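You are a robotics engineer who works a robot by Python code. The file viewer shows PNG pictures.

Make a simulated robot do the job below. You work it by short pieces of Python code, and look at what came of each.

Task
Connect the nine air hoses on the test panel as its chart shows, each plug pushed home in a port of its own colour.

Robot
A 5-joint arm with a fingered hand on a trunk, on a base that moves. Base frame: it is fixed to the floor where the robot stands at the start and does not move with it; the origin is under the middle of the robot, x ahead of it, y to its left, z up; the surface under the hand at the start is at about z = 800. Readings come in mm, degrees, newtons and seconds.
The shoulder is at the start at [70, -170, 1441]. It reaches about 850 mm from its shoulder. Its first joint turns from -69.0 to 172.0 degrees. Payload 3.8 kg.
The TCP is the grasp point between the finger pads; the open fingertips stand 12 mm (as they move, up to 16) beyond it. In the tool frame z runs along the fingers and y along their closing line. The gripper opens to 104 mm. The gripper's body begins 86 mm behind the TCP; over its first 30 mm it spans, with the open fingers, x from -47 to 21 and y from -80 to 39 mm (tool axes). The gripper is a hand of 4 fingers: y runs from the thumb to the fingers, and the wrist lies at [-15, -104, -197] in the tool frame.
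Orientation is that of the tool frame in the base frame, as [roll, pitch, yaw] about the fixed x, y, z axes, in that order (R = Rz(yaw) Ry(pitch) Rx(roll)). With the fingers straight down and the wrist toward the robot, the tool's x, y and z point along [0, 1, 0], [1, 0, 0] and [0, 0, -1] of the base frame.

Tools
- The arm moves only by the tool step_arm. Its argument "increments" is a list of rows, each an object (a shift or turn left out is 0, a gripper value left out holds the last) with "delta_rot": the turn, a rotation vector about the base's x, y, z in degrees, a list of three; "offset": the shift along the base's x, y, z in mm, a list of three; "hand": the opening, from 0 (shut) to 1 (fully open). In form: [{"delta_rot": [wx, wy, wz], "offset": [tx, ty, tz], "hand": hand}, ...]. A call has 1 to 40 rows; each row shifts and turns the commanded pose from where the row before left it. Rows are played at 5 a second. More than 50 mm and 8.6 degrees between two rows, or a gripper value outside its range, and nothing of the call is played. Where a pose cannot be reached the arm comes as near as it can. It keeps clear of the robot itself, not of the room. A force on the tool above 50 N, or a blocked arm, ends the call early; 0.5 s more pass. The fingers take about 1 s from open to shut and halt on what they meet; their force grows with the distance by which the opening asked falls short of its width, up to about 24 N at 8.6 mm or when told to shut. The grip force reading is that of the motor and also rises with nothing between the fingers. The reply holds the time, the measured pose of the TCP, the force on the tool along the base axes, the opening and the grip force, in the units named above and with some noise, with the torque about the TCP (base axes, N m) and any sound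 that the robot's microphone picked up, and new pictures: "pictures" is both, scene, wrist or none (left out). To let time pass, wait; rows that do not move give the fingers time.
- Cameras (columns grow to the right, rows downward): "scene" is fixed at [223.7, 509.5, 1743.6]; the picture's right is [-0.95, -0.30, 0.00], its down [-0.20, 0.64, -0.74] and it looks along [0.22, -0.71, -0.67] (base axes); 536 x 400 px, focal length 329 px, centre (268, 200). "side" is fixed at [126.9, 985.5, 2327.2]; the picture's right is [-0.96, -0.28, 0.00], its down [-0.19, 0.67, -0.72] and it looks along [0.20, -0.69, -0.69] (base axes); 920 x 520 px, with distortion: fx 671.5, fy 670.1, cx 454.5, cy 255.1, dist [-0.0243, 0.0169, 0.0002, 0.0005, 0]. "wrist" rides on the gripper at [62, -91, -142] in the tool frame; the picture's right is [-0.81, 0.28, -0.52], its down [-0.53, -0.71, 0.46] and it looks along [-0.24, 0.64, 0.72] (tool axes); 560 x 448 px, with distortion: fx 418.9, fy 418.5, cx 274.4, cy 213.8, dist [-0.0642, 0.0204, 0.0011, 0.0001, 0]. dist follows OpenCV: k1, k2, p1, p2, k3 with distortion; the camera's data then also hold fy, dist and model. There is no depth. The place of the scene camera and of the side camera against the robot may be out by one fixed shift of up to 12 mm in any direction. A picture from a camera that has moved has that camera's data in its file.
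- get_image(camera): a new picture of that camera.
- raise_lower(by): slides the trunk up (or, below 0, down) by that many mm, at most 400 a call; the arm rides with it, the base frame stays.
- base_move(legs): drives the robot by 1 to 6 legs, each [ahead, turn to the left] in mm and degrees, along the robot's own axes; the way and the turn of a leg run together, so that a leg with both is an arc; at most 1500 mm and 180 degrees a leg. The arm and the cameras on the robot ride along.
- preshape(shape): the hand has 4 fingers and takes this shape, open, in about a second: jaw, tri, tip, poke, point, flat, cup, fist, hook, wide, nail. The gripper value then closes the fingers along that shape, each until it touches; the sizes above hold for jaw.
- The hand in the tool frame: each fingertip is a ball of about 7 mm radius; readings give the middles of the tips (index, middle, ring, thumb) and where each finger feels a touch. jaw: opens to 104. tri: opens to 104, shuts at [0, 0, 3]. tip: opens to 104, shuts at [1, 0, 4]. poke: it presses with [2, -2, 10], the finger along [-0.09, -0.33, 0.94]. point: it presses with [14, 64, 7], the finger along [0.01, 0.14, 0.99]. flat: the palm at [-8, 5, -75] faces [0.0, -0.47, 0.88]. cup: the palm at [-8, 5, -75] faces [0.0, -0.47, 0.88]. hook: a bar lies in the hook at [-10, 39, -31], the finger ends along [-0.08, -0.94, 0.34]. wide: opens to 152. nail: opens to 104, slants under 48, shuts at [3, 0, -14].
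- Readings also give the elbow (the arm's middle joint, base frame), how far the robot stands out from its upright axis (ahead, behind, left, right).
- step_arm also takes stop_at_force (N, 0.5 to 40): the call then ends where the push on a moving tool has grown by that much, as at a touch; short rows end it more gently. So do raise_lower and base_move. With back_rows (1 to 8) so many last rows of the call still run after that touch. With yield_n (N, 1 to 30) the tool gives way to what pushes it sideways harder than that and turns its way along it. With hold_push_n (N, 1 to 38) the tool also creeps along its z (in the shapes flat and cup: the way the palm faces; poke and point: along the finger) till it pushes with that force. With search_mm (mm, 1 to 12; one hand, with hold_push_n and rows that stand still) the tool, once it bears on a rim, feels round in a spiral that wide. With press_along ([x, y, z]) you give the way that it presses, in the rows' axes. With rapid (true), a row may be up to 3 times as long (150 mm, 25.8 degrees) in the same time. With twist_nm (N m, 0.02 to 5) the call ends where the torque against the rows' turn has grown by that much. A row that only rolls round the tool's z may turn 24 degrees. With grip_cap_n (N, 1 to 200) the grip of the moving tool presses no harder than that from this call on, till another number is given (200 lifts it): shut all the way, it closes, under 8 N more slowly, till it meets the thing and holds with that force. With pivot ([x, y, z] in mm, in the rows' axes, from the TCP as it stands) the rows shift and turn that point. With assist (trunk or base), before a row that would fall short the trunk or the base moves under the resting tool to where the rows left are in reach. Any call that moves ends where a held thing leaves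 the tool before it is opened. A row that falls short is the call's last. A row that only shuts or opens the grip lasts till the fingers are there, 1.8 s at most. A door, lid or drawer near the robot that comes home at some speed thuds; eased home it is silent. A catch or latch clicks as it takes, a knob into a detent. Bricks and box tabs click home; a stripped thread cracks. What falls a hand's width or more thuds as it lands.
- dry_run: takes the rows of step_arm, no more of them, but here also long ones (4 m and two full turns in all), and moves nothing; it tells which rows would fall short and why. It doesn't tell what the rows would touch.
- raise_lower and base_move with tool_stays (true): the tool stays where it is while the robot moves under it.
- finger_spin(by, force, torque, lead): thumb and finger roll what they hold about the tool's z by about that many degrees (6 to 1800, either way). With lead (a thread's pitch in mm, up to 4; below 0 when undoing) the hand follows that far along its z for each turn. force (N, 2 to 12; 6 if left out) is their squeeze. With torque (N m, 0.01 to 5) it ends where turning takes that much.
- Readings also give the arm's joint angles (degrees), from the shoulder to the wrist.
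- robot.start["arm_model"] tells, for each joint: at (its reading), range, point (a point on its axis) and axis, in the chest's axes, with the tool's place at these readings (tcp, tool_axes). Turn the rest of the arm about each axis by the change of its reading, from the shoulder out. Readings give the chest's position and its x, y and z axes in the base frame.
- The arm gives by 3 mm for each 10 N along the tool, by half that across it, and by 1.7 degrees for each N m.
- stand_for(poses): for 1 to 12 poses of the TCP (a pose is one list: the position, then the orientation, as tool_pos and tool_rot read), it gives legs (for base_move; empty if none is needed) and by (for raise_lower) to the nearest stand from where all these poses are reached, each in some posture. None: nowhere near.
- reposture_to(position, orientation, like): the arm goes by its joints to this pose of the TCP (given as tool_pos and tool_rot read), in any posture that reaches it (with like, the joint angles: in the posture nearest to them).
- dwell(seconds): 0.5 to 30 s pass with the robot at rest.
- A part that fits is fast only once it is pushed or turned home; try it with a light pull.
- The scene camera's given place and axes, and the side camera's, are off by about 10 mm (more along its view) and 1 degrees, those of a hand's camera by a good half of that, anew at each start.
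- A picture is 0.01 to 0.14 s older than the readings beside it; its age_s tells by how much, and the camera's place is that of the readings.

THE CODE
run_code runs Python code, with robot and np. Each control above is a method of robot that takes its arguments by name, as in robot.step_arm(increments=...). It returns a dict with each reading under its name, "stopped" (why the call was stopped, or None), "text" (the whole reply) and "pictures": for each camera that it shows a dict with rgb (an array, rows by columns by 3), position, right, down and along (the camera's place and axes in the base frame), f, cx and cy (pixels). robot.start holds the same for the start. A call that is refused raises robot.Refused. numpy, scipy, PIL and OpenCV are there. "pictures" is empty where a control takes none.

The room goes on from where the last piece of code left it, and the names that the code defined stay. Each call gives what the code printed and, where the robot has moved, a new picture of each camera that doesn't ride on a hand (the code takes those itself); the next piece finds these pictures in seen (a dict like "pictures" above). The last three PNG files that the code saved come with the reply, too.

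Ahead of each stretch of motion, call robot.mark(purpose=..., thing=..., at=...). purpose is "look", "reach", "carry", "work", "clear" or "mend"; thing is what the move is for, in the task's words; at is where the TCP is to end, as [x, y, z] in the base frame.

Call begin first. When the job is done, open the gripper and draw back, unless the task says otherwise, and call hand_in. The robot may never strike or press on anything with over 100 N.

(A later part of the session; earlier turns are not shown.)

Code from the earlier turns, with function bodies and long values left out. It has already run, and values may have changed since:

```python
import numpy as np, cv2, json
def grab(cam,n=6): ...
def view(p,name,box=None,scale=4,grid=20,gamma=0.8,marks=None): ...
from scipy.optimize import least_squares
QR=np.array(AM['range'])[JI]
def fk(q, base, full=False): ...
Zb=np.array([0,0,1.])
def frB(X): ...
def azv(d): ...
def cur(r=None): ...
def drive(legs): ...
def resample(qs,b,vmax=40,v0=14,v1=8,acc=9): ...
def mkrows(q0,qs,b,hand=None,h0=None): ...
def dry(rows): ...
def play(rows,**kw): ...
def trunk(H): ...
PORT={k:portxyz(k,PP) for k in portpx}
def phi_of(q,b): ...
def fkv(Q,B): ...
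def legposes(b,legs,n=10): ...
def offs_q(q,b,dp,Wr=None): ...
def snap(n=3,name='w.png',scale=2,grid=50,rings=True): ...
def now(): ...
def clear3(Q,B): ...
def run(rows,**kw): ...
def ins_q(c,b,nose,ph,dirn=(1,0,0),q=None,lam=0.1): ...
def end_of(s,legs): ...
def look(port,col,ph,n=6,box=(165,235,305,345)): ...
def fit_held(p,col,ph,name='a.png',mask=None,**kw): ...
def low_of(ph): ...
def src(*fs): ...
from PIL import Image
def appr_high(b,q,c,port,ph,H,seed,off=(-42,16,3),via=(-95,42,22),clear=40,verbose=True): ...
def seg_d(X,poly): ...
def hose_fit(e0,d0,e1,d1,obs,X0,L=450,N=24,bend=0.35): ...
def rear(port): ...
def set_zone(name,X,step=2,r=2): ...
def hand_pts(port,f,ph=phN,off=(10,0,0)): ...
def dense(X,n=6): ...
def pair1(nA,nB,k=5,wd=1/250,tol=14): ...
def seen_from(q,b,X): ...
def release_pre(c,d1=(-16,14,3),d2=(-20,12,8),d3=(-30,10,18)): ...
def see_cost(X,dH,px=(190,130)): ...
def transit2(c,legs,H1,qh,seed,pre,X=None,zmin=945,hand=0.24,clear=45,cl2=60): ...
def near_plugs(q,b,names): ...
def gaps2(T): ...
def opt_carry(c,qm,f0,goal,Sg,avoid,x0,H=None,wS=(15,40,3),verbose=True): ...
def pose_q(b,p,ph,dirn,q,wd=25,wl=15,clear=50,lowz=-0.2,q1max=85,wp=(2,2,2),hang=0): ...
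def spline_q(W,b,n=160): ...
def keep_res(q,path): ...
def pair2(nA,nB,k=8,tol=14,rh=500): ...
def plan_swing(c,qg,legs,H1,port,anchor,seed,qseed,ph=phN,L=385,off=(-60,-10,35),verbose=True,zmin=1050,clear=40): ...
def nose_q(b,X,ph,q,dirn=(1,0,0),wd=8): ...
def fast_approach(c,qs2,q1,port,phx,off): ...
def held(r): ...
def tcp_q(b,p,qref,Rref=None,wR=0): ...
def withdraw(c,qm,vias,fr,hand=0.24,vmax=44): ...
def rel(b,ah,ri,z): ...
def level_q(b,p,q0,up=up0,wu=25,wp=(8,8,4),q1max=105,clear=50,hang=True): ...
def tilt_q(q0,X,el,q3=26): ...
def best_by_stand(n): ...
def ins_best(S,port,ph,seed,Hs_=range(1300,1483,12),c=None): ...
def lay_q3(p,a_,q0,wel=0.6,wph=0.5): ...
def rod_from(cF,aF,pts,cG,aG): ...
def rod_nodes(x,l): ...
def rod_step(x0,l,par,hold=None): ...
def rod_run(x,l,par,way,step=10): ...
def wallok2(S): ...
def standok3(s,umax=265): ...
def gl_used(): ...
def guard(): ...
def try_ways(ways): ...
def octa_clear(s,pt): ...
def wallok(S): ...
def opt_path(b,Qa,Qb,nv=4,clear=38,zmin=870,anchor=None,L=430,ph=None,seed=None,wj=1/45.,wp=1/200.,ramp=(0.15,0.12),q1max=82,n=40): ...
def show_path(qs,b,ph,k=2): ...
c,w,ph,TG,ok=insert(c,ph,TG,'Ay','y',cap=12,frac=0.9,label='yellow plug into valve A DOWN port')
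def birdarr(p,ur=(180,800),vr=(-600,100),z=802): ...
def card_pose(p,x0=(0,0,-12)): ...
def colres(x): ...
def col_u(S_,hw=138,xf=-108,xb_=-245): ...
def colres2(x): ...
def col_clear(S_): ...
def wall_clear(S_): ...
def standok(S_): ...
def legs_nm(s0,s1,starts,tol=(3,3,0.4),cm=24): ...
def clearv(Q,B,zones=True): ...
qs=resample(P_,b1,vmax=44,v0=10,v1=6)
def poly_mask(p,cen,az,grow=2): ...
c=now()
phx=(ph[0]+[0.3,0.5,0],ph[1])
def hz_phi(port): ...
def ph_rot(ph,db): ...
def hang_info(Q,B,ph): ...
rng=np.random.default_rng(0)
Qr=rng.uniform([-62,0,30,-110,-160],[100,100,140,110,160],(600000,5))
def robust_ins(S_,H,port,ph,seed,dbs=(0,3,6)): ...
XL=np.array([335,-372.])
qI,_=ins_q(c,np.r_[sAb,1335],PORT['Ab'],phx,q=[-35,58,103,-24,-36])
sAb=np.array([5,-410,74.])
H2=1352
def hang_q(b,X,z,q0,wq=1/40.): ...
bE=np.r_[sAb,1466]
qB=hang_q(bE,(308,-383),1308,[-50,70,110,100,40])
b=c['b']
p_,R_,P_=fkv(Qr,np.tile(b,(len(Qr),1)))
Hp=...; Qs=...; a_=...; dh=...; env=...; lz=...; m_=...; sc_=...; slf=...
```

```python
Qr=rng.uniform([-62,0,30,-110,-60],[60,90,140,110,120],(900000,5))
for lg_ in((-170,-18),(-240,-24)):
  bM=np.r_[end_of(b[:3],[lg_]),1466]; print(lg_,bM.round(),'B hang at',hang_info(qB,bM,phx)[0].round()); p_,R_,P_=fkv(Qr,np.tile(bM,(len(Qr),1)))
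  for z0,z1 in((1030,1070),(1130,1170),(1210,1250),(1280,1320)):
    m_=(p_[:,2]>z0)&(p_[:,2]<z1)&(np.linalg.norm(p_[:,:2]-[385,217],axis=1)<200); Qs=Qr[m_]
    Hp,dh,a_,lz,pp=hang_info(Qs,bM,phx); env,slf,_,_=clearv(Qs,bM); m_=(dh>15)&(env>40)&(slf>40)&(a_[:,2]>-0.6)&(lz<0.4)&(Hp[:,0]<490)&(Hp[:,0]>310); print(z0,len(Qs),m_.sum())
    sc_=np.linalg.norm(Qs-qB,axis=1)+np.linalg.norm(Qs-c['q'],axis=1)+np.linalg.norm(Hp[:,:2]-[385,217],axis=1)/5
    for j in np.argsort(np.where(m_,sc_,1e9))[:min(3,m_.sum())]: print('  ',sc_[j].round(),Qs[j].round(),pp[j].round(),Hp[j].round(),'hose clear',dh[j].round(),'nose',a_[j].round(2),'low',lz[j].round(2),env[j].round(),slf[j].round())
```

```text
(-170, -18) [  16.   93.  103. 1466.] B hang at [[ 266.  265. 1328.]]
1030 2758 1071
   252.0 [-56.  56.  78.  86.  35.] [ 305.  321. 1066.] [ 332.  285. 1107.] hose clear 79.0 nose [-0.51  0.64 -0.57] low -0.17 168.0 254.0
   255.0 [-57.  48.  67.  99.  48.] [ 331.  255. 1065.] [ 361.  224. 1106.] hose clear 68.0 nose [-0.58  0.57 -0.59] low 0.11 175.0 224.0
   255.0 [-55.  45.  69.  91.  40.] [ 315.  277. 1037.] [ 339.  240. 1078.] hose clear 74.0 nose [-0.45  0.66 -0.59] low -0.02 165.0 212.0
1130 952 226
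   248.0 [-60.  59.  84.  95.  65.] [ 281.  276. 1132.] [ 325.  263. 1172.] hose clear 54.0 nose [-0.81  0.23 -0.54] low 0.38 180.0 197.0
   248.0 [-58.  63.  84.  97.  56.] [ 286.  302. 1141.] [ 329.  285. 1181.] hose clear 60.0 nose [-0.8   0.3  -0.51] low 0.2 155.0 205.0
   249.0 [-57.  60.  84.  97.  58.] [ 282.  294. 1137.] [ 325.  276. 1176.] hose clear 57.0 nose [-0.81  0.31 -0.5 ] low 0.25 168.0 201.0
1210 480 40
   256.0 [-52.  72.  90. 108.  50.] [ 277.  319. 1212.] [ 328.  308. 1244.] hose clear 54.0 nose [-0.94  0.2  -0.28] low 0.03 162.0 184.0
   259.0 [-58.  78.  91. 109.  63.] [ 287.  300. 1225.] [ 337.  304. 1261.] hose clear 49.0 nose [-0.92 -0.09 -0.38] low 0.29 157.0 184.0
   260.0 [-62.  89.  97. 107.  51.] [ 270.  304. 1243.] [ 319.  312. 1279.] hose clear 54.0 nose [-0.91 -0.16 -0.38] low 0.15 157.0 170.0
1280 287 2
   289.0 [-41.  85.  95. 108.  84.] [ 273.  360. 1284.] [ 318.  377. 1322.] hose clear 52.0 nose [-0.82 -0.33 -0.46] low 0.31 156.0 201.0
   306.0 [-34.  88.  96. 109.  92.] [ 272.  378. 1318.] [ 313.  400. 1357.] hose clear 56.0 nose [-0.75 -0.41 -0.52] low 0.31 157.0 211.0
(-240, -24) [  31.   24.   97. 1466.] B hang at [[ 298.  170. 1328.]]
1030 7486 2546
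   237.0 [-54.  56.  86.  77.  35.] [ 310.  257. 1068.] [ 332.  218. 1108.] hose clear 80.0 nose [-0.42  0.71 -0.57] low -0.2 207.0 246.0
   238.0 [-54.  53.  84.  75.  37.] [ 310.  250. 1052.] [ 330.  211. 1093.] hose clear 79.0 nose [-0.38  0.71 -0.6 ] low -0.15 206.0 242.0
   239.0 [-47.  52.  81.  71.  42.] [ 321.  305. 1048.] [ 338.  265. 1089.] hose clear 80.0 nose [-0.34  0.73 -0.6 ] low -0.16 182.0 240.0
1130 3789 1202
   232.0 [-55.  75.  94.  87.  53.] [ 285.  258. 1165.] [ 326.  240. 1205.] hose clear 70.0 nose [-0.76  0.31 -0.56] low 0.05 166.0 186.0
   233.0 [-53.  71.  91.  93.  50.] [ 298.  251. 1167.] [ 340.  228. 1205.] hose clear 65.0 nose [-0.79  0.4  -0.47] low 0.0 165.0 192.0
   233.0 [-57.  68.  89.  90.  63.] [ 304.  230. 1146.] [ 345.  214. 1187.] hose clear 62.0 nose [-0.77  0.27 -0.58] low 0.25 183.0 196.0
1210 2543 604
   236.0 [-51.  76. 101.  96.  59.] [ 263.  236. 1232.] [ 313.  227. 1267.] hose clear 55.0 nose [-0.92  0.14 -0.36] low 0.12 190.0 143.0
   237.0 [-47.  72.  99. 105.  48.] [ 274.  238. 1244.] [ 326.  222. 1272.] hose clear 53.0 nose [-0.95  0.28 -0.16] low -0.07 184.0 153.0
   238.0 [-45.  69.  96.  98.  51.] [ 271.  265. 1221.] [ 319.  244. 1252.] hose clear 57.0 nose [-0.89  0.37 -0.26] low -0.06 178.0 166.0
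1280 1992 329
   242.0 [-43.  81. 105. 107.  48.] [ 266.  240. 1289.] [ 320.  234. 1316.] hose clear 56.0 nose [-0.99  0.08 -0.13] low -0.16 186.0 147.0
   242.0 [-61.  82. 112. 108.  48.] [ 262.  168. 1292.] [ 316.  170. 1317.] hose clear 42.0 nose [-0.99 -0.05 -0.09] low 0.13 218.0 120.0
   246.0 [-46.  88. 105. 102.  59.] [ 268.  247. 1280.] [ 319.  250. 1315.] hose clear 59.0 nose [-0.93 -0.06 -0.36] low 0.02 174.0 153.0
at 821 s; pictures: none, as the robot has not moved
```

```python
legs=legs_nm(c['b'],sAb,[[(-240,-24),(-436,-23.5)]],cm=30); legs=[(-240,-24)]; bM=np.r_[end_of(b[:3],legs),1466]; l2=legs_nm(bM,sAb,[[(-436,-23.5)]],tol=(10,10,0.6)); bE=np.r_[end_of(bM[:3],l2),1466]; print(bE.round(1))
print(robust_ins(bE,H2,'Ab',phx,[-29,60,82,-33,-16]).round(1).tolist())
qB=hang_q(bE,(308,-383),1308,qB)
qA=hang_q(b,(305,450),1005,[-56,42,80,55,50],wq=1/25.)
qa=offs_q(c['q'],b,[0,6,22])
P1=opt_path(b,[c['q'],qa],[qA],nv=2,zmin=900,clear=45,ramp=(0.3,0.1),ph=phx,anchor=np.array([381,235,807.]),L=380); qs1=resample(P1,b,vmax=42,v0=7,v1=12); print(len(qs1)); show_path(qs1,b,phx,3)
Bs=legposes(b,legs); Hp,dh,a_,lz,pp=hang_info(np.tile(qA,(len(Bs),1)),Bs,phx); print(Hp[::3].round().tolist(),clearv(np.tile(qA,(len(Bs),1)),Bs)[0].min())
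qv=hang_q(bM,(345,190),1160,(qA+qB)/2); qs2=resample(spline_q([qA,qv,qB],bM),bM,vmax=40,v0=12,v1=6,acc=7); print(len(qs2)); show_path(qs2,bM,phx)
Bs=legposes(bM,l2); Hp,dh,a_,lz,pp=hang_info(np.tile(qB,(len(Bs),1)),Bs,phx); print(Hp[::2].round().tolist())
```

```text
7.4 [(-168.5, -17.85), (-509.8, -29.62)] [   5. -410.   74.] col 36.0 wall 145.0
5.0 [(-437.7, -23.38)] [  -1.4 -409.    74.1] col 43.0 wall 146.0
[  -1.4 -409.    74.1 1466. ]
[[35.8, 30.6, 0.0, 15.4, 75.3], [30.7, 25.7, 0.0, 14.0, 74.8], [26.4, 21.4, 0.0, 13.3, 74.1]]
[-58.  82. 116. 107.  48.] [ 257. -364. 1308.] hang [ 308. -383.] hose clear [42.] nose [-0.94  0.34 -0.04] low [0.09] [260.0, 108.0]
[-60.  45.  54.  96. -13.] [ 285.  499. 1005.] hang [305. 450.] hose clear [84.] nose [-0.37  0.89 -0.28] low [-0.78] [129.0, 211.0]
cost 4.26 [[-58, 35, 113, -79, 48], [-62, 45, 106, -3, 6]]
37
[[ -41   17   58  -85   94  383  214  827  -85    1  -10   20  433  132]
 [ -47   20   74  -91   89  381  250  856  -78    1  -10   53  468  168]
 [ -52   26   92  -91   75  366  324  880  -62   -2  -10   73  547  217]
 [ -55   31  104  -87   61  341  381  899  -46   -8   -9   89  600  258]
 [ -58   36  113  -79   48  309  427  911  -29  -16   -8  101  645  290]
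 [ -60   39  118  -67   36  273  467  912  -11  -26   -7  107  686  281]
 [ -61   42  118  -50   25  233  502  907    9  -37   -7  116  706  272]
 [ -62   44  114  -27   15  196  531  901   35  -45   -7  135  688  266]
 [ -62   45  105    0    5  176  550  900   65  -46   -7  125  663  264]
 [ -62   46   93   27   -2  184  554  909   87  -40   -8  113  633  263]
 [ -61   45   78   55   -7  216  542  933  101  -31   -8  116  599  233]
 [ -60   45   62   82  -11  260  517  976  110  -22   -8  138  564  209]
 [ -60   45   54   96  -13  285  499 1005  113  -16   -8  129  546  186]]
[[305.0, 450.0, 1036.0], [366.0, 328.0, 1036.0], [410.0, 199.0, 1036.0], [435.0, 64.0, 1036.0]] 116.83409108568716
[-56.  64.  87. 101.  17.] [ 309.  230. 1160.] hang [345. 190.] hose clear [63.] nose [-0.68  0.72 -0.13] low [-0.35] [194.0, 196.0]
20
[[ -60   45   56   97  -12  432  126 1010   90  -16   -8  182  144  199]
 [ -59   49   61   97   -8  413  158 1030   96  -14   -7  188  180  227]
 [ -57   53   69   98    0  381  198 1067  107  -12   -6  204  239  259]
 [ -56   58   78  100    8  345  223 1111  119  -10   -5  217  297  242]
 [ -56   63   86  101   16  313  230 1153  131   -8   -4  196  345  217]
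 [ -56   68   94  102   24  288  225 1193  143   -7   -3  193  383  208]
 [ -56   72  101  104   32  269  211 1230  156   -6   -1  204  414  210]
 [ -57   76  107  105   39  257  193 1266  168   -4    0  223  441  219]
 [ -57   80  113  106   45  251  178 1292  178   -3    0  241  460  223]
 [ -58   81  115  107   48  250  170 1305 -177   -2    1  251  471  223]]
[[304.0, 171.0, 1331.0], [325.0, 49.0, 1331.0], [334.0, -75.0, 1331.0], [332.0, -199.0, 1331.0], [319.0, -322.0, 1331.0]]
at 821 s; pictures: none, as the robot has not moved
```

```python
qA=np.array([-55,32,107,-90,62.]); P1=spline_q([c['q'],qa,(qa+qA)/2+[-1,0,2,-3,0],qA],b); qs1=resample(P1,b,vmax=40,v0=7,v1=12); print(len(qs1)); show_path(qs1,b,phx,2)
Bs=legposes(b,legs); Hp,dh,a_,lz,pp=hang_info(np.tile(qA,(len(Bs),1)),Bs,phx); print(pp[::3].round().tolist(),clearv(np.tile(qA,(len(Bs),1)),Bs)[0].min())
W2=[qA,[-59,44,122,-40,45],[-60,58,116,25,38],[-58,70,108,78,40],qB]; qs2=resample(spline_q(W2,bM),bM,vmax=44,v0=12,v1=6,acc=7); print(len(qs2)); show_path(qs2,bM,phx,2); Hp,dh,a_,lz,pp=hang_info(qs2,bM,phx); print(dh[::2].round(),clearv(qs2,bM)[1].min())
```

```text
12
[[-41  17  58 -85  94 383 215 826 -85   1 -10  20 434 132]
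 [-44  18  67 -89  94 383 224 846 -83   1 -10  39 442 151]
 [-48  22  80 -92  85 378 273 865 -74   1 -10  61 492 183]
 [-51  26  91 -92  76 367 320 881 -64  -1 -10  75 544 213]
 [-53  29 100 -91  68 351 361 897 -54  -4  -9  88 583 243]
 [-55  32 106 -90  63 337 385 907 -47  -7  -9  98 607 262]]
[[334.0, 390.0, 909.0], [387.0, 265.0, 909.0], [421.0, 133.0, 909.0], [438.0, -2.0, 909.0]] 88.76212459329656
34
[[ -55   32  108  -89   61  437    5  908  -69   -9   -9   99  226  267]
 [ -56   34  110  -83   59  432   31  903  -64  -15   -9   96  254  275]
 [ -56   36  113  -75   56  419   74  899  -57  -23   -8   95  292  288]
 [ -57   38  117  -64   52  396  124  902  -46  -34   -7  102  335  303]
 [ -58   41  120  -53   48  367  170  911  -35  -45   -7  116  378  316]
 [ -59   44  122  -41   45  335  210  926  -19  -54   -6  136  417  326]
 [ -60   47  122  -27   43  302  243  945    3  -63   -5  160  423  321]
 [ -60   50  122  -12   41  270  267  969   36  -67   -4  188  423  316]
 [ -60   54  120    4   39  243  281  998   71  -65   -4  210  421  312]
 [ -60   57  117   21   38  223  285 1032   98  -58   -3  235  419  307]
 [ -60   61  113   39   38  212  279 1071  117  -49   -2  265  420  294]
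 [ -59   65  110   56   38  210  266 1115  131  -39   -2  257  418  270]
 [ -58   68  108   72   39  215  246 1162  144  -29   -1  249  421  250]
 [ -58   73  109   86   42  222  221 1212  157  -19    0  239  433  237]
 [ -58   77  111   96   45  231  196 1258  169  -11    0  241  450  231]
 [ -58   80  114  103   47  241  179 1289  178   -5    1  248  464  226]
 [ -58   81  115  106   48  248  170 1305 -177   -3    1  252  471  223]]
[ 77.  80.  86.  91.  96. 100. 102. 102. 100.  95.  89.  81.  70.  59.  50.  44.  42.] 95.60059133288173
at 821 s; pictures: none, as the robot has not moved
```

```python
W2=[qA,[-59,41,114,-35,44],[-60,51,102,35,28],[-58,66,94,88,26],qB]; qs2=resample(spline_q(W2,bM),bM,vmax=44,v0=12,v1=6,acc=7); print(len(qs2)); show_path(qs2,bM,phx,3); Hp,dh,a_,lz,pp=hang_info(qs2,bM,phx); print(Hp[::3].round().tolist(),dh.min().round())
bI=np.r_[bE[:3],H2]; qI,_=ins_q(c,bI,PORT['Ab'],phx,q=[-29,60,82,-33,-16]); q1,_=ins_q(c,bI,PORT['Ab']+[-24,0,2],phx,q=qI); q2,_=ins_q(c,bI,PORT['Ab']+[-52,-8,8],phx,q=q1,lam=0.5); print(qI.round(),q1.round(),q2.round(),phi_of(q2,bI))
print([np.round([x[0] for x in clear3(q2,np.r_[bE[:3],H])]).tolist() for H in np.linspace(1466,H2,5)])
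XLc=np.array([325,-380,807.])
def land_path(seed):
    def res(x):
        Q=spline_q(np.r_[[qB],x.reshape(-1,5),[q2]],bE,n=30); env,slf,p,R=clearv(Q,bE); Hp,dh,a,lz,_=hang_info(Q,bE,phx); d=np.linalg.norm(p-25*a-XLc,axis=1); t=np.linspace(0,1,30); ref=np.array([308,-383])+np.clip((Hp[:,:1]-308)/380,0,1)*np.array([380,80])
        return np.r_[np.diff(Q,axis=0).ravel()/25,np.diff(Q,2,axis=0).ravel()/3,np.diff(p,axis=0).ravel()/80,np.maximum(35-env,0)/4,np.maximum(20-dh,0)/6,(Hp[:,1]-ref[:,1])/90,np.maximum(d-425,0)*(p[:,2]<1240)/12,np.maximum(385-d,0)/25,np.maximum(Q[:,1]-90,0),np.maximum(-62-Q[:,0],0),np.maximum(Q[:,3]-109,0),np.maximum(Q[:,2]-138,0)]
    f=least_squares(res,np.array(seed,float).ravel(),x_scale=5,max_nfev=40); print(f.cost.round(1),f.x.reshape(-1,5).round().tolist()); return spline_q(np.r_[[qB],f.x.reshape(-1,5),[q2]],bE)
P3=land_path([[-50,80,110,75,30],[-45,78,105,30,10],[-38,70,100,-15,-10]]); qs3=resample(P3,bE,vmax=38,v0=8,v1=8,acc=7); print(len(qs3)); show_path(qs3,bE,phx,2); Hp,dh,a_,lz,pp=hang_info(qs3,bE,phx); print(np.linalg.norm(pp-25*a_-XLc,axis=1)[::2].round())
```

```text
35
[[ -55   32  107  -88   61  437    4  907  -69   -9   -9   98  225  267]
 [ -56   34  110  -77   58  429   45  893  -61  -19   -8   88  265  276]
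 [ -58   37  113  -59   51  403  113  885  -47  -35   -7   85  319  290]
 [ -59   40  114  -39   45  365  174  891  -28  -51   -6   99  374  300]
 [ -60   43  113  -16   39  325  221  910    6  -63   -5  125  373  302]
 [ -60   47  108   10   33  295  249  942   56  -64   -4  157  357  298]
 [ -60   51  102   37   28  280  260  990   91  -52   -4  191  344  292]
 [ -59   58   95   63   24  281  256 1054  113  -36   -4  227  341  273]
 [ -58   65   94   86   25  280  240 1134  133  -21   -3  213  362  228]
 [ -58   72  100   99   33  265  215 1212  154  -12   -1  205  408  212]
 [ -58   78  110  105   43  252  186 1275  173   -5    0  232  450  222]
 [ -58   81  115  107   48  250  170 1305 -177   -2    1  251  470  222]]
[[417.0, 54.0, 934.0], [404.0, 90.0, 926.0], [372.0, 145.0, 925.0], [334.0, 190.0, 935.0], [300.0, 218.0, 955.0], [280.0, 229.0, 987.0], [280.0, 226.0, 1034.0], [297.0, 215.0, 1095.0], [314.0, 203.0, 1168.0], [313.0, 191.0, 1241.0], [306.0, 178.0, 1301.0], [304.0, 172.0, 1329.0]] 42.0
[-29.  60.  80. -31. -16.] [-31.  60.  86. -38. -16.] [-36.  62.  93. -44. -12.] 38.1
[[91.0, 37.0, 218.0, 278.0], [92.0, 20.0, 213.0, 278.0], [98.0, 14.0, 200.0, 278.0], [93.0, 17.0, 186.0, 278.0], [64.0, 20.0, 164.0, 278.0]]
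8.2 [[-58.0, 89.0, 74.0, 100.0, 28.0], [-55.0, 89.0, 72.0, 53.0, -4.0], [-50.0, 84.0, 99.0, -26.0, -23.0]]
38
[[ -58   82  114  107   48  261 -362 1302  160   -3    1  279  269  259]
 [ -58   83  108  107   46  282 -352 1278  156   -8    1  246  247  252]
 [ -58   85   97  108   42  323 -339 1240  150  -17    0  194  220  211]
 [ -58   87   86  106   38  371 -327 1205  141  -26   -1  144  199  175]
 [ -58   88   78  103   32  416 -315 1175  130  -33   -3  112  178  154]
 [ -58   89   72   98   26  456 -301 1149  117  -36   -5   97  166  142]
 [ -57   89   69   90   19  493 -286 1124  104  -37   -6   91  158  131]
 [ -56   89   68   81   12  528 -270 1100   91  -35   -8   90  154  126]
 [ -56   89   68   71    5  561 -254 1077   81  -31   -9   91  138  127]
 [ -55   89   70   58   -2  592 -238 1057   73  -26   -9   95  109  134]
 [ -55   89   75   43   -9  616 -222 1041   67  -22   -9   95   87  148]
 [ -55   90   81   26  -14  632 -209 1030   61  -18   -9  101   73  164]
 [ -55   90   88    9  -19  641 -201 1028   57  -14   -8   99   60  182]
 [ -54   89   94   -7  -22  648 -201 1032   51   -9   -7  100   55  201]
 [ -51   85   99  -23  -23  661 -215 1041   41   -4   -6   96   53  217]
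 [ -47   79   99  -33  -21  678 -240 1042   29    0   -7   88   43  220]
 [ -43   73   97  -38  -18  689 -267 1030   17    1   -7   86   35  217]
 [ -39   67   95  -42  -15  690 -289 1011    7    0   -8   85   36  216]
 [ -37   63   94  -44  -13  687 -300  998    1   -1   -8   89   38  217]]
[499. 475. 442. 415. 399. 388. 381. 379. 381. 388. 396. 404. 410. 416. 423. 426. 420. 406. 395.]
at 821 s; pictures: none, as the robot has not moved
```

```python
q2,_=ins_q(c,bI,PORT['Ab']+[-52,-15,14],phx,q=q1,lam=0.5); P3=land_path([[-58,89,74,100,28],[-55,89,72,53,-4],[-50,84,99,-26,-23]]); qs3=resample(P3,bE,vmax=40,v0=10,v1=8,acc=8); print(len(qs3),[np.round(clear3(q2,np.r_[bE[:3],H])[1][0]) for H in np.linspace(1466,H2,5)])
rows=mkrows(c['q'],qs1,b); assert dry(rows).startswith('every')
robot.mark(purpose='carry',thing='blue plug to valve A UP port',at=list(frB(PORT['Ab']+[-48,0,2])))
r=play(rows,grip_cap_n=12); assert held(r)
r=drive(legs); assert held(r)
cb=cur(); r=play(mkrows(cb['q'],qs2,cb['b'])); assert held(r)
cb=cur(); d_=bE[:2]-cb['b'][:2]; t_=bE[2]-cb['b'][2]; m_=np.radians(cb['b'][2]+t_/2); ch=d_@[np.cos(m_),np.sin(m_)]; l2=[(ch*np.radians(t_/2)/np.sin(np.radians(t_/2)),t_)]
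r=drive(l2); assert held(r)
Ss=[robot.get_image(camera='side')['pictures']['side'] for i in range(6)]; w=snap(1,name=None); c=now()
Image.fromarray(np.hstack([cv2.resize((255*(s['rgb'][130:330,540:640]/255.)**0.7).astype(np.uint8),None,fx=2.5,fy=2.5,interpolation=cv2.INTER_CUBIC) for s in Ss[::2]+[Ss[-1]]])).save('b.png')
ph=fit_held(w,'b',phx,ygrip=-0.5); print(low_of(ph))
```

```text
8.0 [[-58.0, 89.0, 74.0, 100.0, 28.0], [-55.0, 89.0, 72.0, 53.0, -4.0], [-50.0, 84.0, 99.0, -26.0, -23.0]]
36 [np.float64(44.0), np.float64(29.0), np.float64(21.0), np.float64(22.0), np.float64(26.0)]
t 823.4 stopped: None | p [335.6 389.8 910.4] q [-55.   32.1 107.1 -90.2  61.9] b [ -48.9  249.3  121.5 1465.9] | F [-0.   0.1  0.7] w 9.6 g 5.4 | fk err [ 1.6 -1.5  0.4] [-0.1  0.1 -0.1]
    {'touch': [[0.1, 5.7, 4.5], None, None, [-0.7, -8.3, 3.2]], "joints allow a turn about the tool's z of": [0.0, 0.0]}
t 825.3 stopped: None | p [440.3  -0.6 910.4] q [-55.1  32.1 107.1 -90.2  62. ] b [  32.8   25.3   97.8 1466. ] | F [-0.9  0.5  0.4] w 9.6 g 4.9 | fk err [-0.3 -0.9  0. ] [-0.1  0.1  0.1]
    {'touch': [[-0.4, 5.4, 3.7], None, None, [-0.7, -7.2, 2.5]]}
t 832.9 stopped: None | p [ 248.7  167.3 1307.7] q [-57.1  80.9 115.7 107.   49.1] b [  32.4   22.9   97.7 1466.2] | F [-0.6 -0.1  0.1] w 9.0 g 5.7 | fk err [-1.8 -1.6 -0.9] [-0.1  0.1  0.1]
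    {'touch': [[-0.1, 6.2, 4.7], None, None, [-0.1, -8.3, 2.3]], "joints allow a turn about the tool's z of": [0.0, 0.0]}
t 835.8 stopped: None | p [ 261.8 -359.6 1308.4] q [-57.   80.7 115.7 107.1  49.2] b [   3.  -406.7   74.4 1465.7] | F [-0.2  0.7 -0.8] w 9.1 g 5.0 | fk err [ 0.6 -0.5  0.1] [-0.1  0.   0.1]
    {'touch': [[-0.4, 6.2, 3.8], None, None, [0.2, -7.8, 2.2]]}
held n 33 rms 0.75 dr -0.2 | ahead 8.3 low -2.9 y -0.5 beta -31.8 yaw -1.4 nose [-17.9  -1.3  28. ]
-2.8123966250686974
at 836 s; pictures: scene, side, b.png, a.png
```

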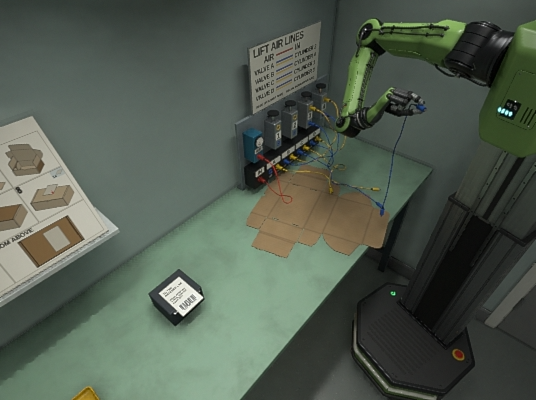

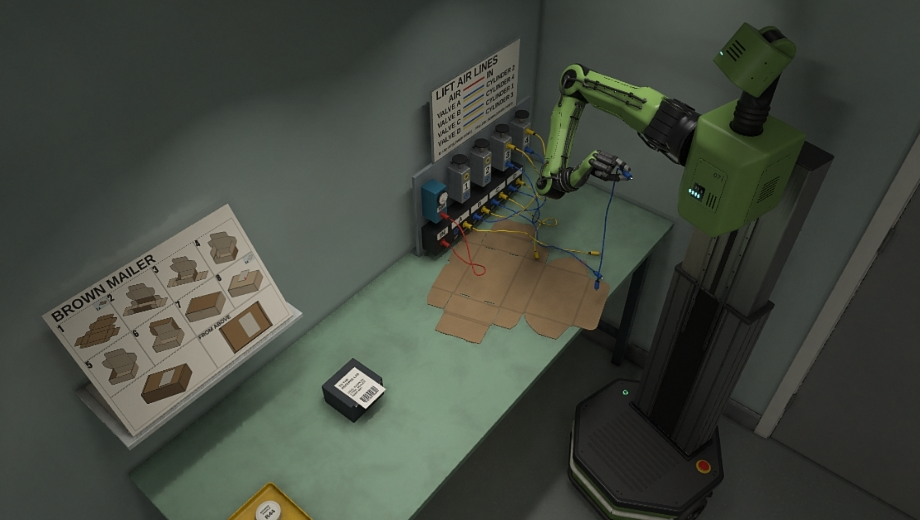

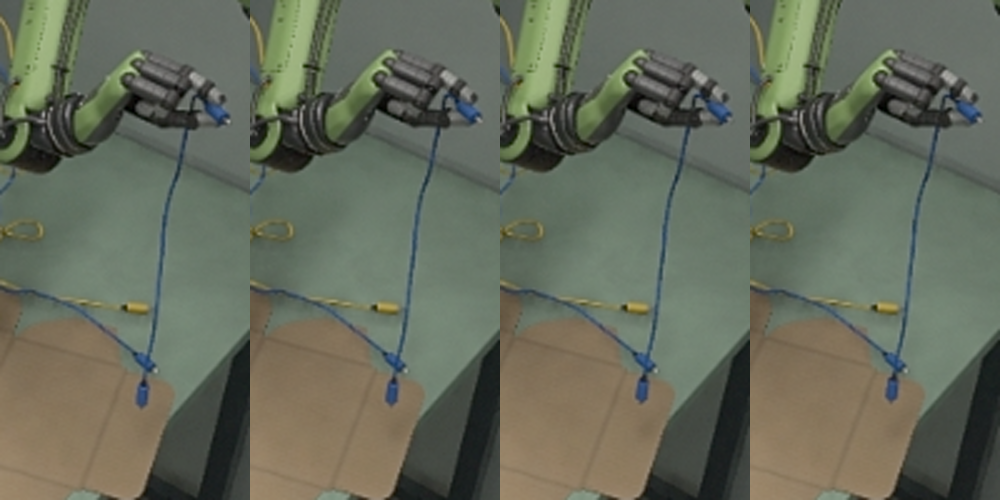

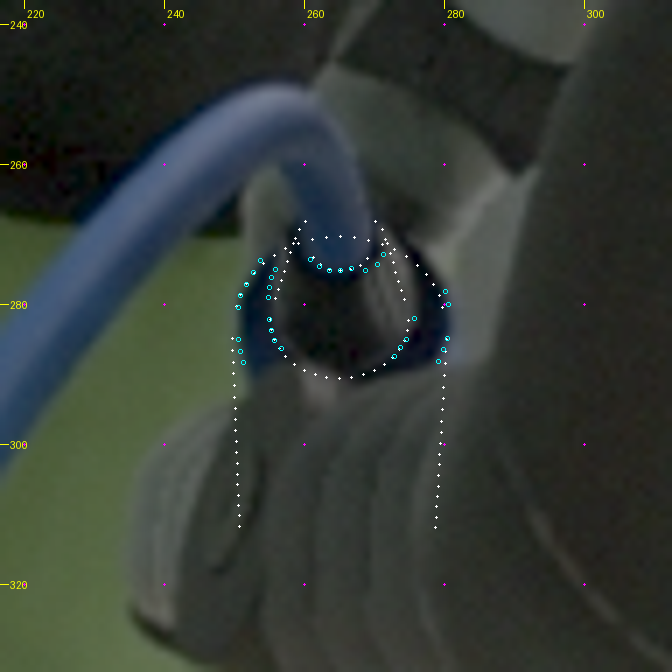

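```python
cb=cur(); r=play(mkrows(cb['q'],qs3,cb['b'])); assert held(r)
r=trunk(H2); assert held(r)
cb=cur(); q1n,e=ins_q(c,cb['b'],PORT['Ab']+[-25,0,2],phx,q=q1,lam=0.1); qs=resample(np.linspace(cb['q'],q1n,20),cb['b'],vmax=20,v0=8,v1=5,acc=5); r=play(mkrows(cb['q'],qs,cb['b'])); assert held(r)
c,w,ph,TG=look('Ab','b',phx,n=3); print(low_of(ph),r['fingertips'][0],r['fingertips'][3]); d=c['pt']+c['Rt']@ph[0]-TG; view(w,'w.png',None,1.5,grid=50)
```

```text
t 839.3 stopped: stopped in row 3: the held thing left the tool; the commanded pose is now the measured one | p [ 267.4 -360.4 1301.1] q [-58.   81.9 113.9 107.1  47.7] b [   1.6 -410.6   74.4 1465.8] | F [ 0.5  0.3 -0.5] w 6.4 g 8.5 | fk err [2.5 0.9 0.4] [-0.1  0.1  0.1]
    {"joints allow a turn about the tool's z of": [0.0, 0.0], 'stopped in row 3': 'the held thing left the tool; the commanded pose is now the measured one'}
Traceback (most recent call last):
  File "code502", line 1, in <module>
    cb=cur(); r=play(mkrows(cb['q'],qs3,cb['b'])); assert held(r)
                                                          ~~~~^^^
AssertionError
at 839 s; pictures: scene, side
```

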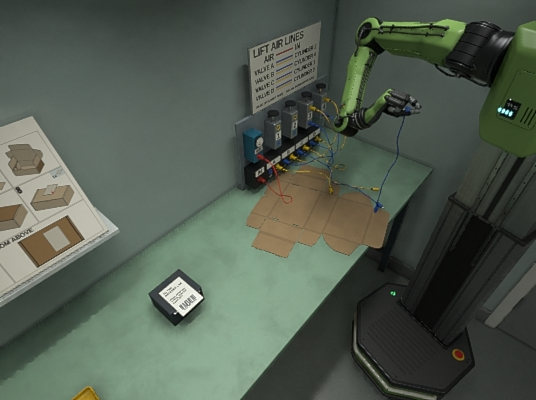

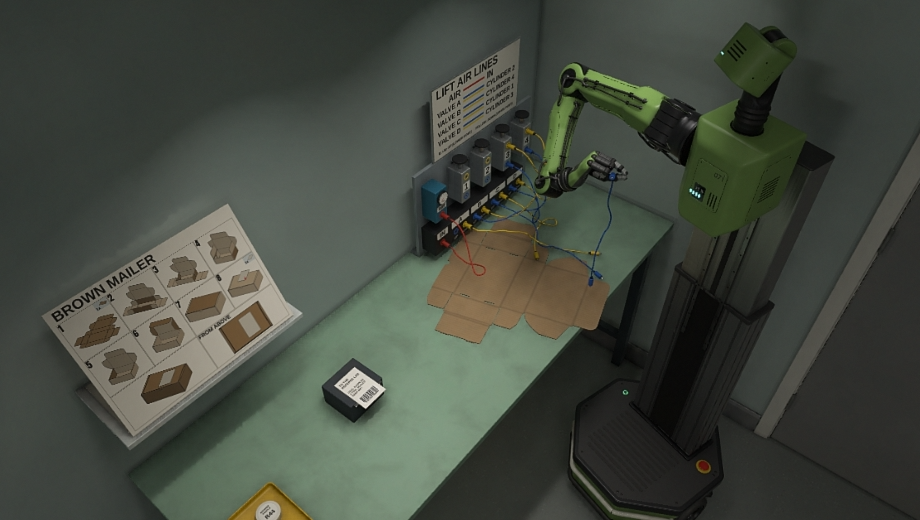

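```python
w=snap(1); c=now(); b=c['b']; print(c['R'].T.round(2))
S=robot.get_image(camera='side')['pictures']['side']; view(S,'a.png',(570,135,650,205),10,gamma=0.6)
def down_q(X,q0,azx=0,wz=1.0,wx=1.0):
    q0=np.array(q0,float)
    def res(q):
        env,slf,p,R=clearv(q,b); R=R[0]; return np.r_[(p[0]-X)/[4,4,2],wz*8*(R[:,2]-[0,0,-1]),wx*10*((-R[:,0])@np.cross(Zb,azv(azx))),wx*3*(1+R[:,0]@azv(azx)),(q-q0)/80,max(25-env[0],0)/3]
    q=least_squares(res,q0,bounds=(QR[:,0]+3,QR[:,1]-4)).x; env,slf,p,R=clearv(q,b); print(q.round(),p[0].round(),R[0].T.round(2).tolist(),np.round([x[0] for x in clear3(q,b)])); return q
for X in([600,-325,850],[560,-325,850]):
    for sd_ in([-35,50,80,-10,-20],[-45,40,70,30,-60],[-20,30,70,-10,-70]): down_q(X,sd_)
```

```text
[[ 0.13 -0.99  0.09]
 [ 0.01  0.09  1.  ]
 [-0.99 -0.13  0.02]]
[-32.  45.  63.  14.  25.] [ 599. -325.  850.] [[-0.93, 0.16, -0.34], [0.12, 0.98, 0.13], [0.36, 0.08, -0.93]] [ 66.  49. 138. 212.]
[-32.  45.  62.  15.  25.] [ 599. -325.  850.] [[-0.93, 0.16, -0.34], [0.11, 0.98, 0.14], [0.36, 0.09, -0.93]] [ 66.  49. 137. 212.]
[-32.  45.  62.  14.  25.] [ 599. -325.  850.] [[-0.93, 0.16, -0.34], [0.12, 0.98, 0.13], [0.36, 0.08, -0.93]] [ 66.  49. 138. 212.]
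[-37.  44.  70.  12.  27.] [ 559. -325.  850.] [[-0.95, 0.13, -0.28], [0.1, 0.99, 0.13], [0.3, 0.1, -0.95]] [ 67.  75. 155. 210.]
[-37.  44.  69.  13.  27.] [ 559. -325.  850.] [[-0.95, 0.13, -0.28], [0.09, 0.99, 0.14], [0.3, 0.1, -0.95]] [ 67.  75. 154. 209.]
[-37.  44.  70.  12.  27.] [ 559. -325.  850.] [[-0.95, 0.13, -0.29], [0.09, 0.99, 0.13], [0.3, 0.1, -0.95]] [ 67.  75. 155. 209.]
at 843 s; pictures: w.png, a.png
```

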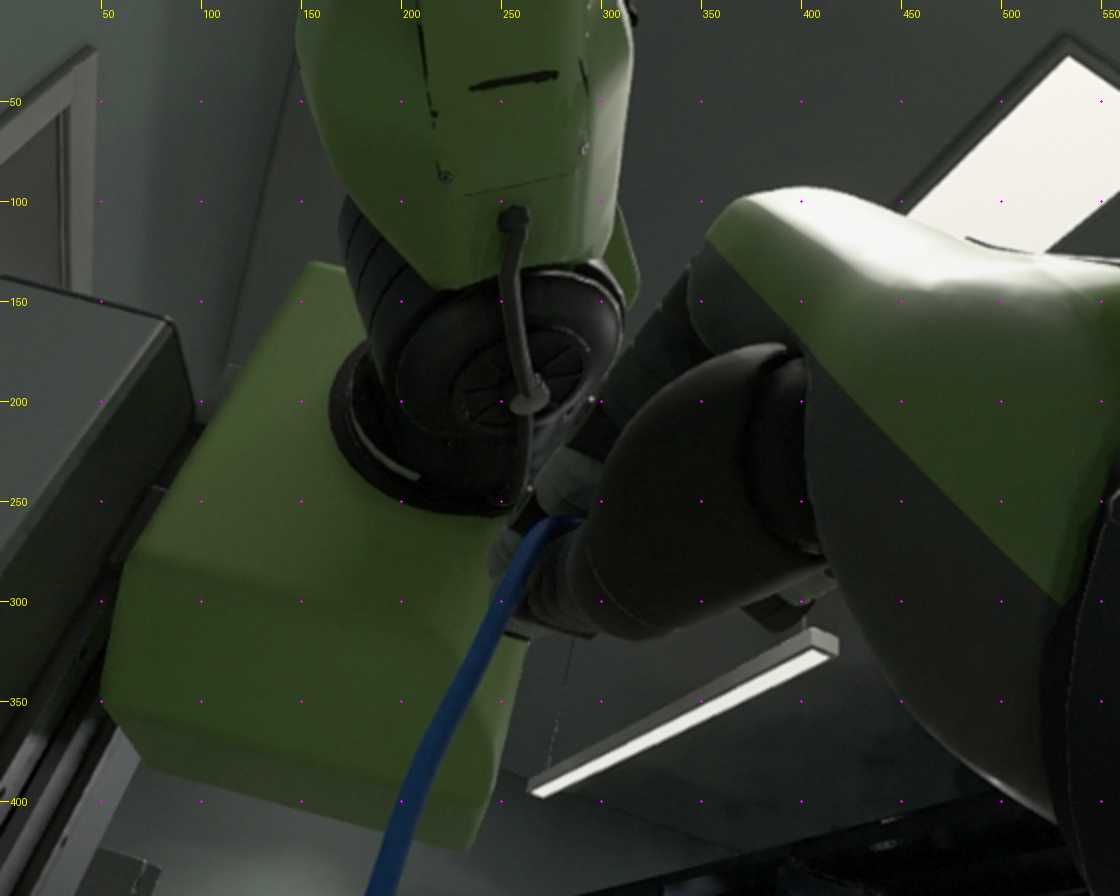

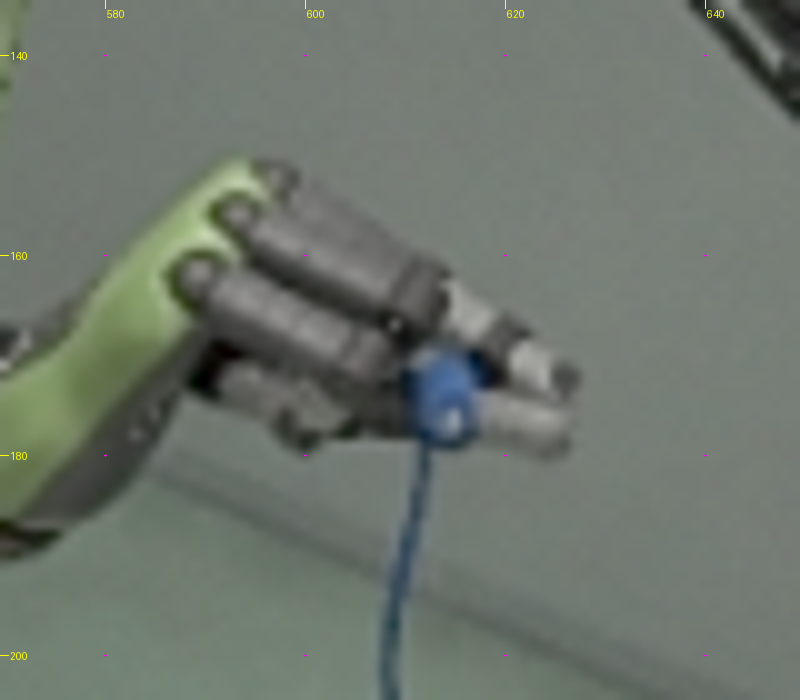

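```python
qE=down_q([603,-320,822],[-32,45,62,14,25],azx=-12); q0_=c['q']; Wl=[q0_]
for X,t in(((335,-315,1228),0.15),((435,-245,1120),0.42),((520,-245,990),0.68),((570,-292,885),0.88)):
    ref=q0_+(qE-q0_)*t; ref[3]=q0_[3]+(qE[3]-q0_[3])*max(0,t-0.15)/0.85; Wl.append(tcp_q(b,np.array(X,float),ref))
Wl.append(qE); print(np.round(Wl)); qs=resample(spline_q(Wl,b),b,vmax=36,v0=10,v1=5,acc=7); p_,R_,_=fkv(qs,np.tile(b,(len(qs),1))); cl=clear3(qs,b)
print(np.c_[p_,R_[:,:,0]*10,R_[:,:,2]*10,cl[0],cl[1],cl[3]].round().astype(int)[::2]); rows=mkrows(c['q'],qs,b); print(len(rows))
```

```text
[-27.  41.  57.  13.  29.] [ 602. -320.  830.] [[-0.91, 0.3, -0.28], [0.26, 0.95, 0.16], [0.32, 0.07, -0.95]] [ 46.  42. 131. 199.]
[[-58.  82. 114. 107.  48.]
 [-51.  78.  94. 105.  45.]
 [-45.  73.  78.  82.  41.]
 [-41.  59.  72.  51.  36.]
 [-35.  47.  64.  28.  32.]
 [-27.  41.  57.  13.  29.]]
[[ 270 -358 1294    1  -10    1  -10   -1    0  266  259  116]
 [ 292 -344 1271    0  -10    1  -10    0   -1  233  237  136]
 [ 327 -321 1236   -1  -10    1  -10    1   -2  189  213  170]
 [ 359 -296 1203   -3  -10    0   -9    3   -4  157  201  207]
 [ 390 -271 1169   -5   -9    0   -8    4   -5  137  197  250]
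 [ 422 -251 1135   -6   -8    0   -6    5   -6  124  181  296]
 [ 453 -238 1097   -7   -7   -1   -5    6   -7  120  162  300]
 [ 482 -234 1056   -8   -5   -1   -3    6   -7  125  142  289]
 [ 508 -239 1013   -9   -4   -1   -1    6   -8  137  126  274]
 [ 531 -253  967  -10   -2   -1    0    5   -9  153  106  257]
 [ 552 -273  922  -10    0   -2    1    4   -9  129   71  238]
 [ 573 -295  879  -10    1   -2    2    3   -9   90   53  219]
 [ 592 -311  848   -9    2   -3    3    2   -9   62   57  206]
 [ 601 -319  833   -9    3   -3    3    1   -9   49   44  200]]
28
at 843 s; pictures: none, as the robot has not moved
```

```python
Wl[-1]=offs_q(qE,b,[2,0,-11]); qs=resample(spline_q(Wl,b),b,vmax=36,v0=10,v1=5,acc=7); cb=cur()
robot.mark(purpose='mend',thing='lay the blue hose on the cardboard after its plug slipped',at=list(frB(fk(Wl[-1],b)[0])))
r=play(mkrows(cb['q'],qs,b)); w=snap(3); c=now(); S=grab('side',4); view(S,'a.png',(430,200,630,340),5,gamma=0.7)
```

```text
t 849.5 stopped: None | p [ 605.3 -320.3  820. ] q [-24.4  39.5  52.3  15.1  26.8] b [   3.  -410.1   74.4 1466. ] | F [-1.1  0.3 -0.1] w 0.1 g 9.1 | fk err [-0.3 -0.2  0.8] [0.  0.  0.1]
    {"joints allow a turn about the tool's z of": [0.0, 0.0]}
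at 850 s; pictures: scene, side, w.png, a.png
```

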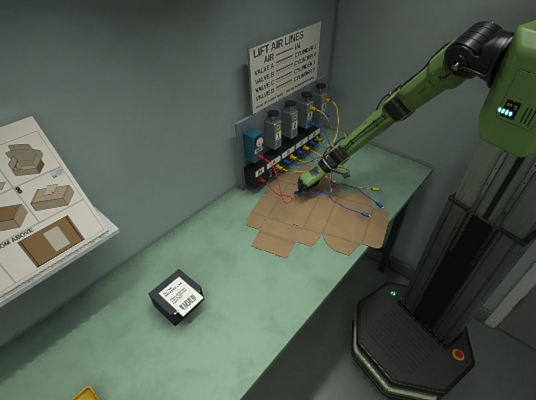

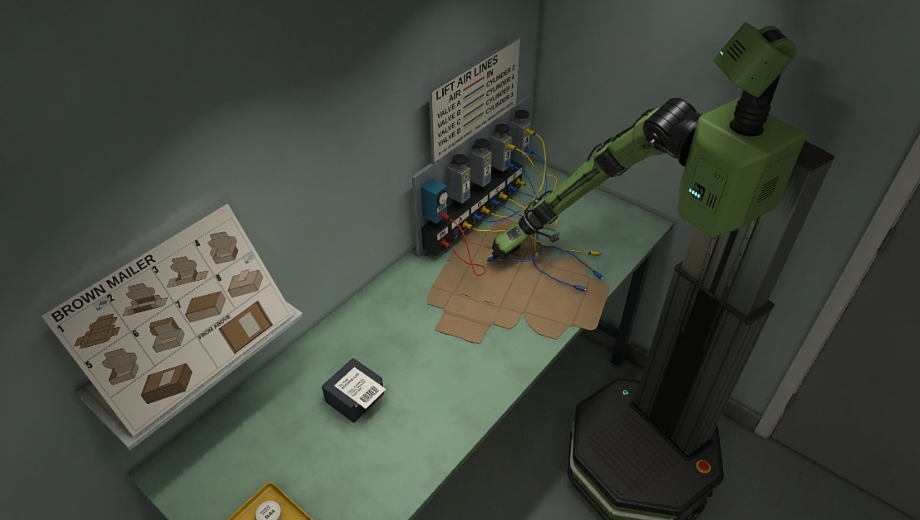

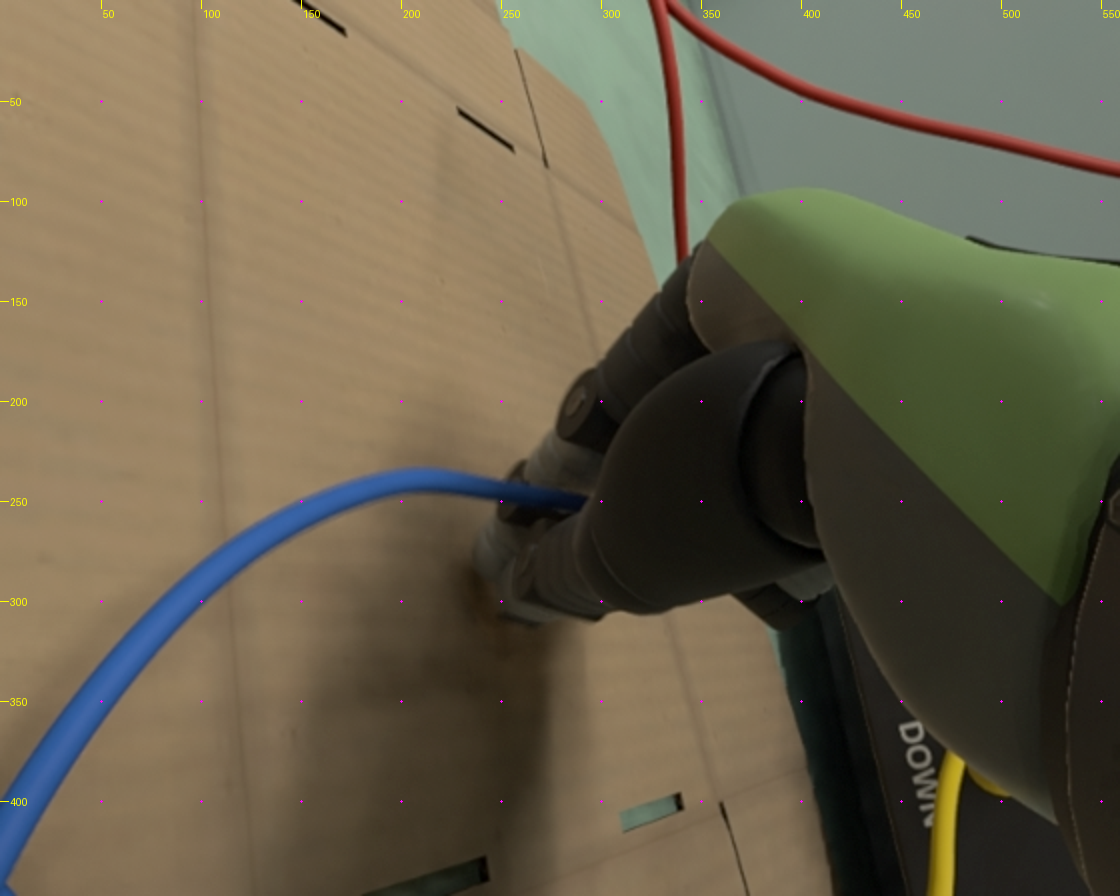

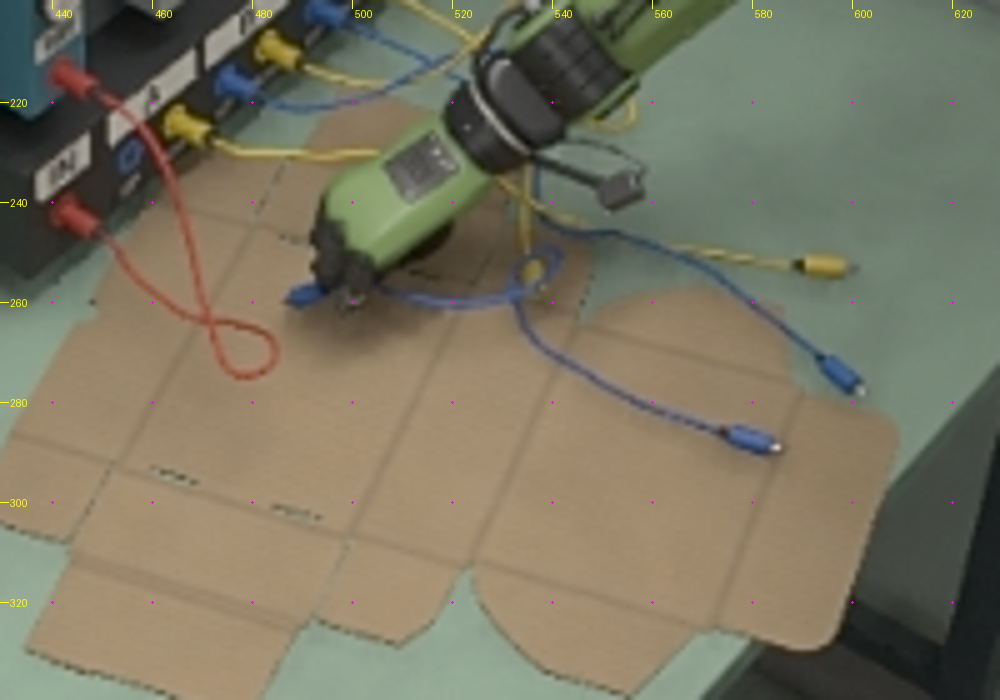

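```python
q1_=offs_q(c['q'],b,[-6,4,45]); q2_=offs_q(q1_,b,[-30,10,22]); qs=resample(spline_q([c['q'],q1_,q2_],b),b,vmax=28,v0=8,v1=8)
robot.mark(purpose='clear',thing='blue plug laid on the cardboard',at=list(frB(fk(q2_,b)[0])))
r=run([{'hand':0.4}]+mkrows(c['q'],qs,b)); w0=snap(4); c=now(); S=grab('side',6); view(S,'a.png',(430,200,630,340),5,gamma=0.7)
```

```text
t 853.4 stopped: None | p [ 569.6 -306.3  886.2] q [-41.   52.   81.   -2.   42.4] b [   3.  -410.    74.4 1466. ] | F [0.  0.  0.2] w 43.5 g 0.0 | fk err [-1.3 -0.7 -0.4] [-0.1  0.   0. ]
    {"joints allow a turn about the tool's z of": [0.0, 0.0]}
rings ['Ab'] [-0.19  0.28 -0.24  0.01  0.04  0.04] max res 0.0
at 853 s; pictures: scene, side, w.png, a.png
```

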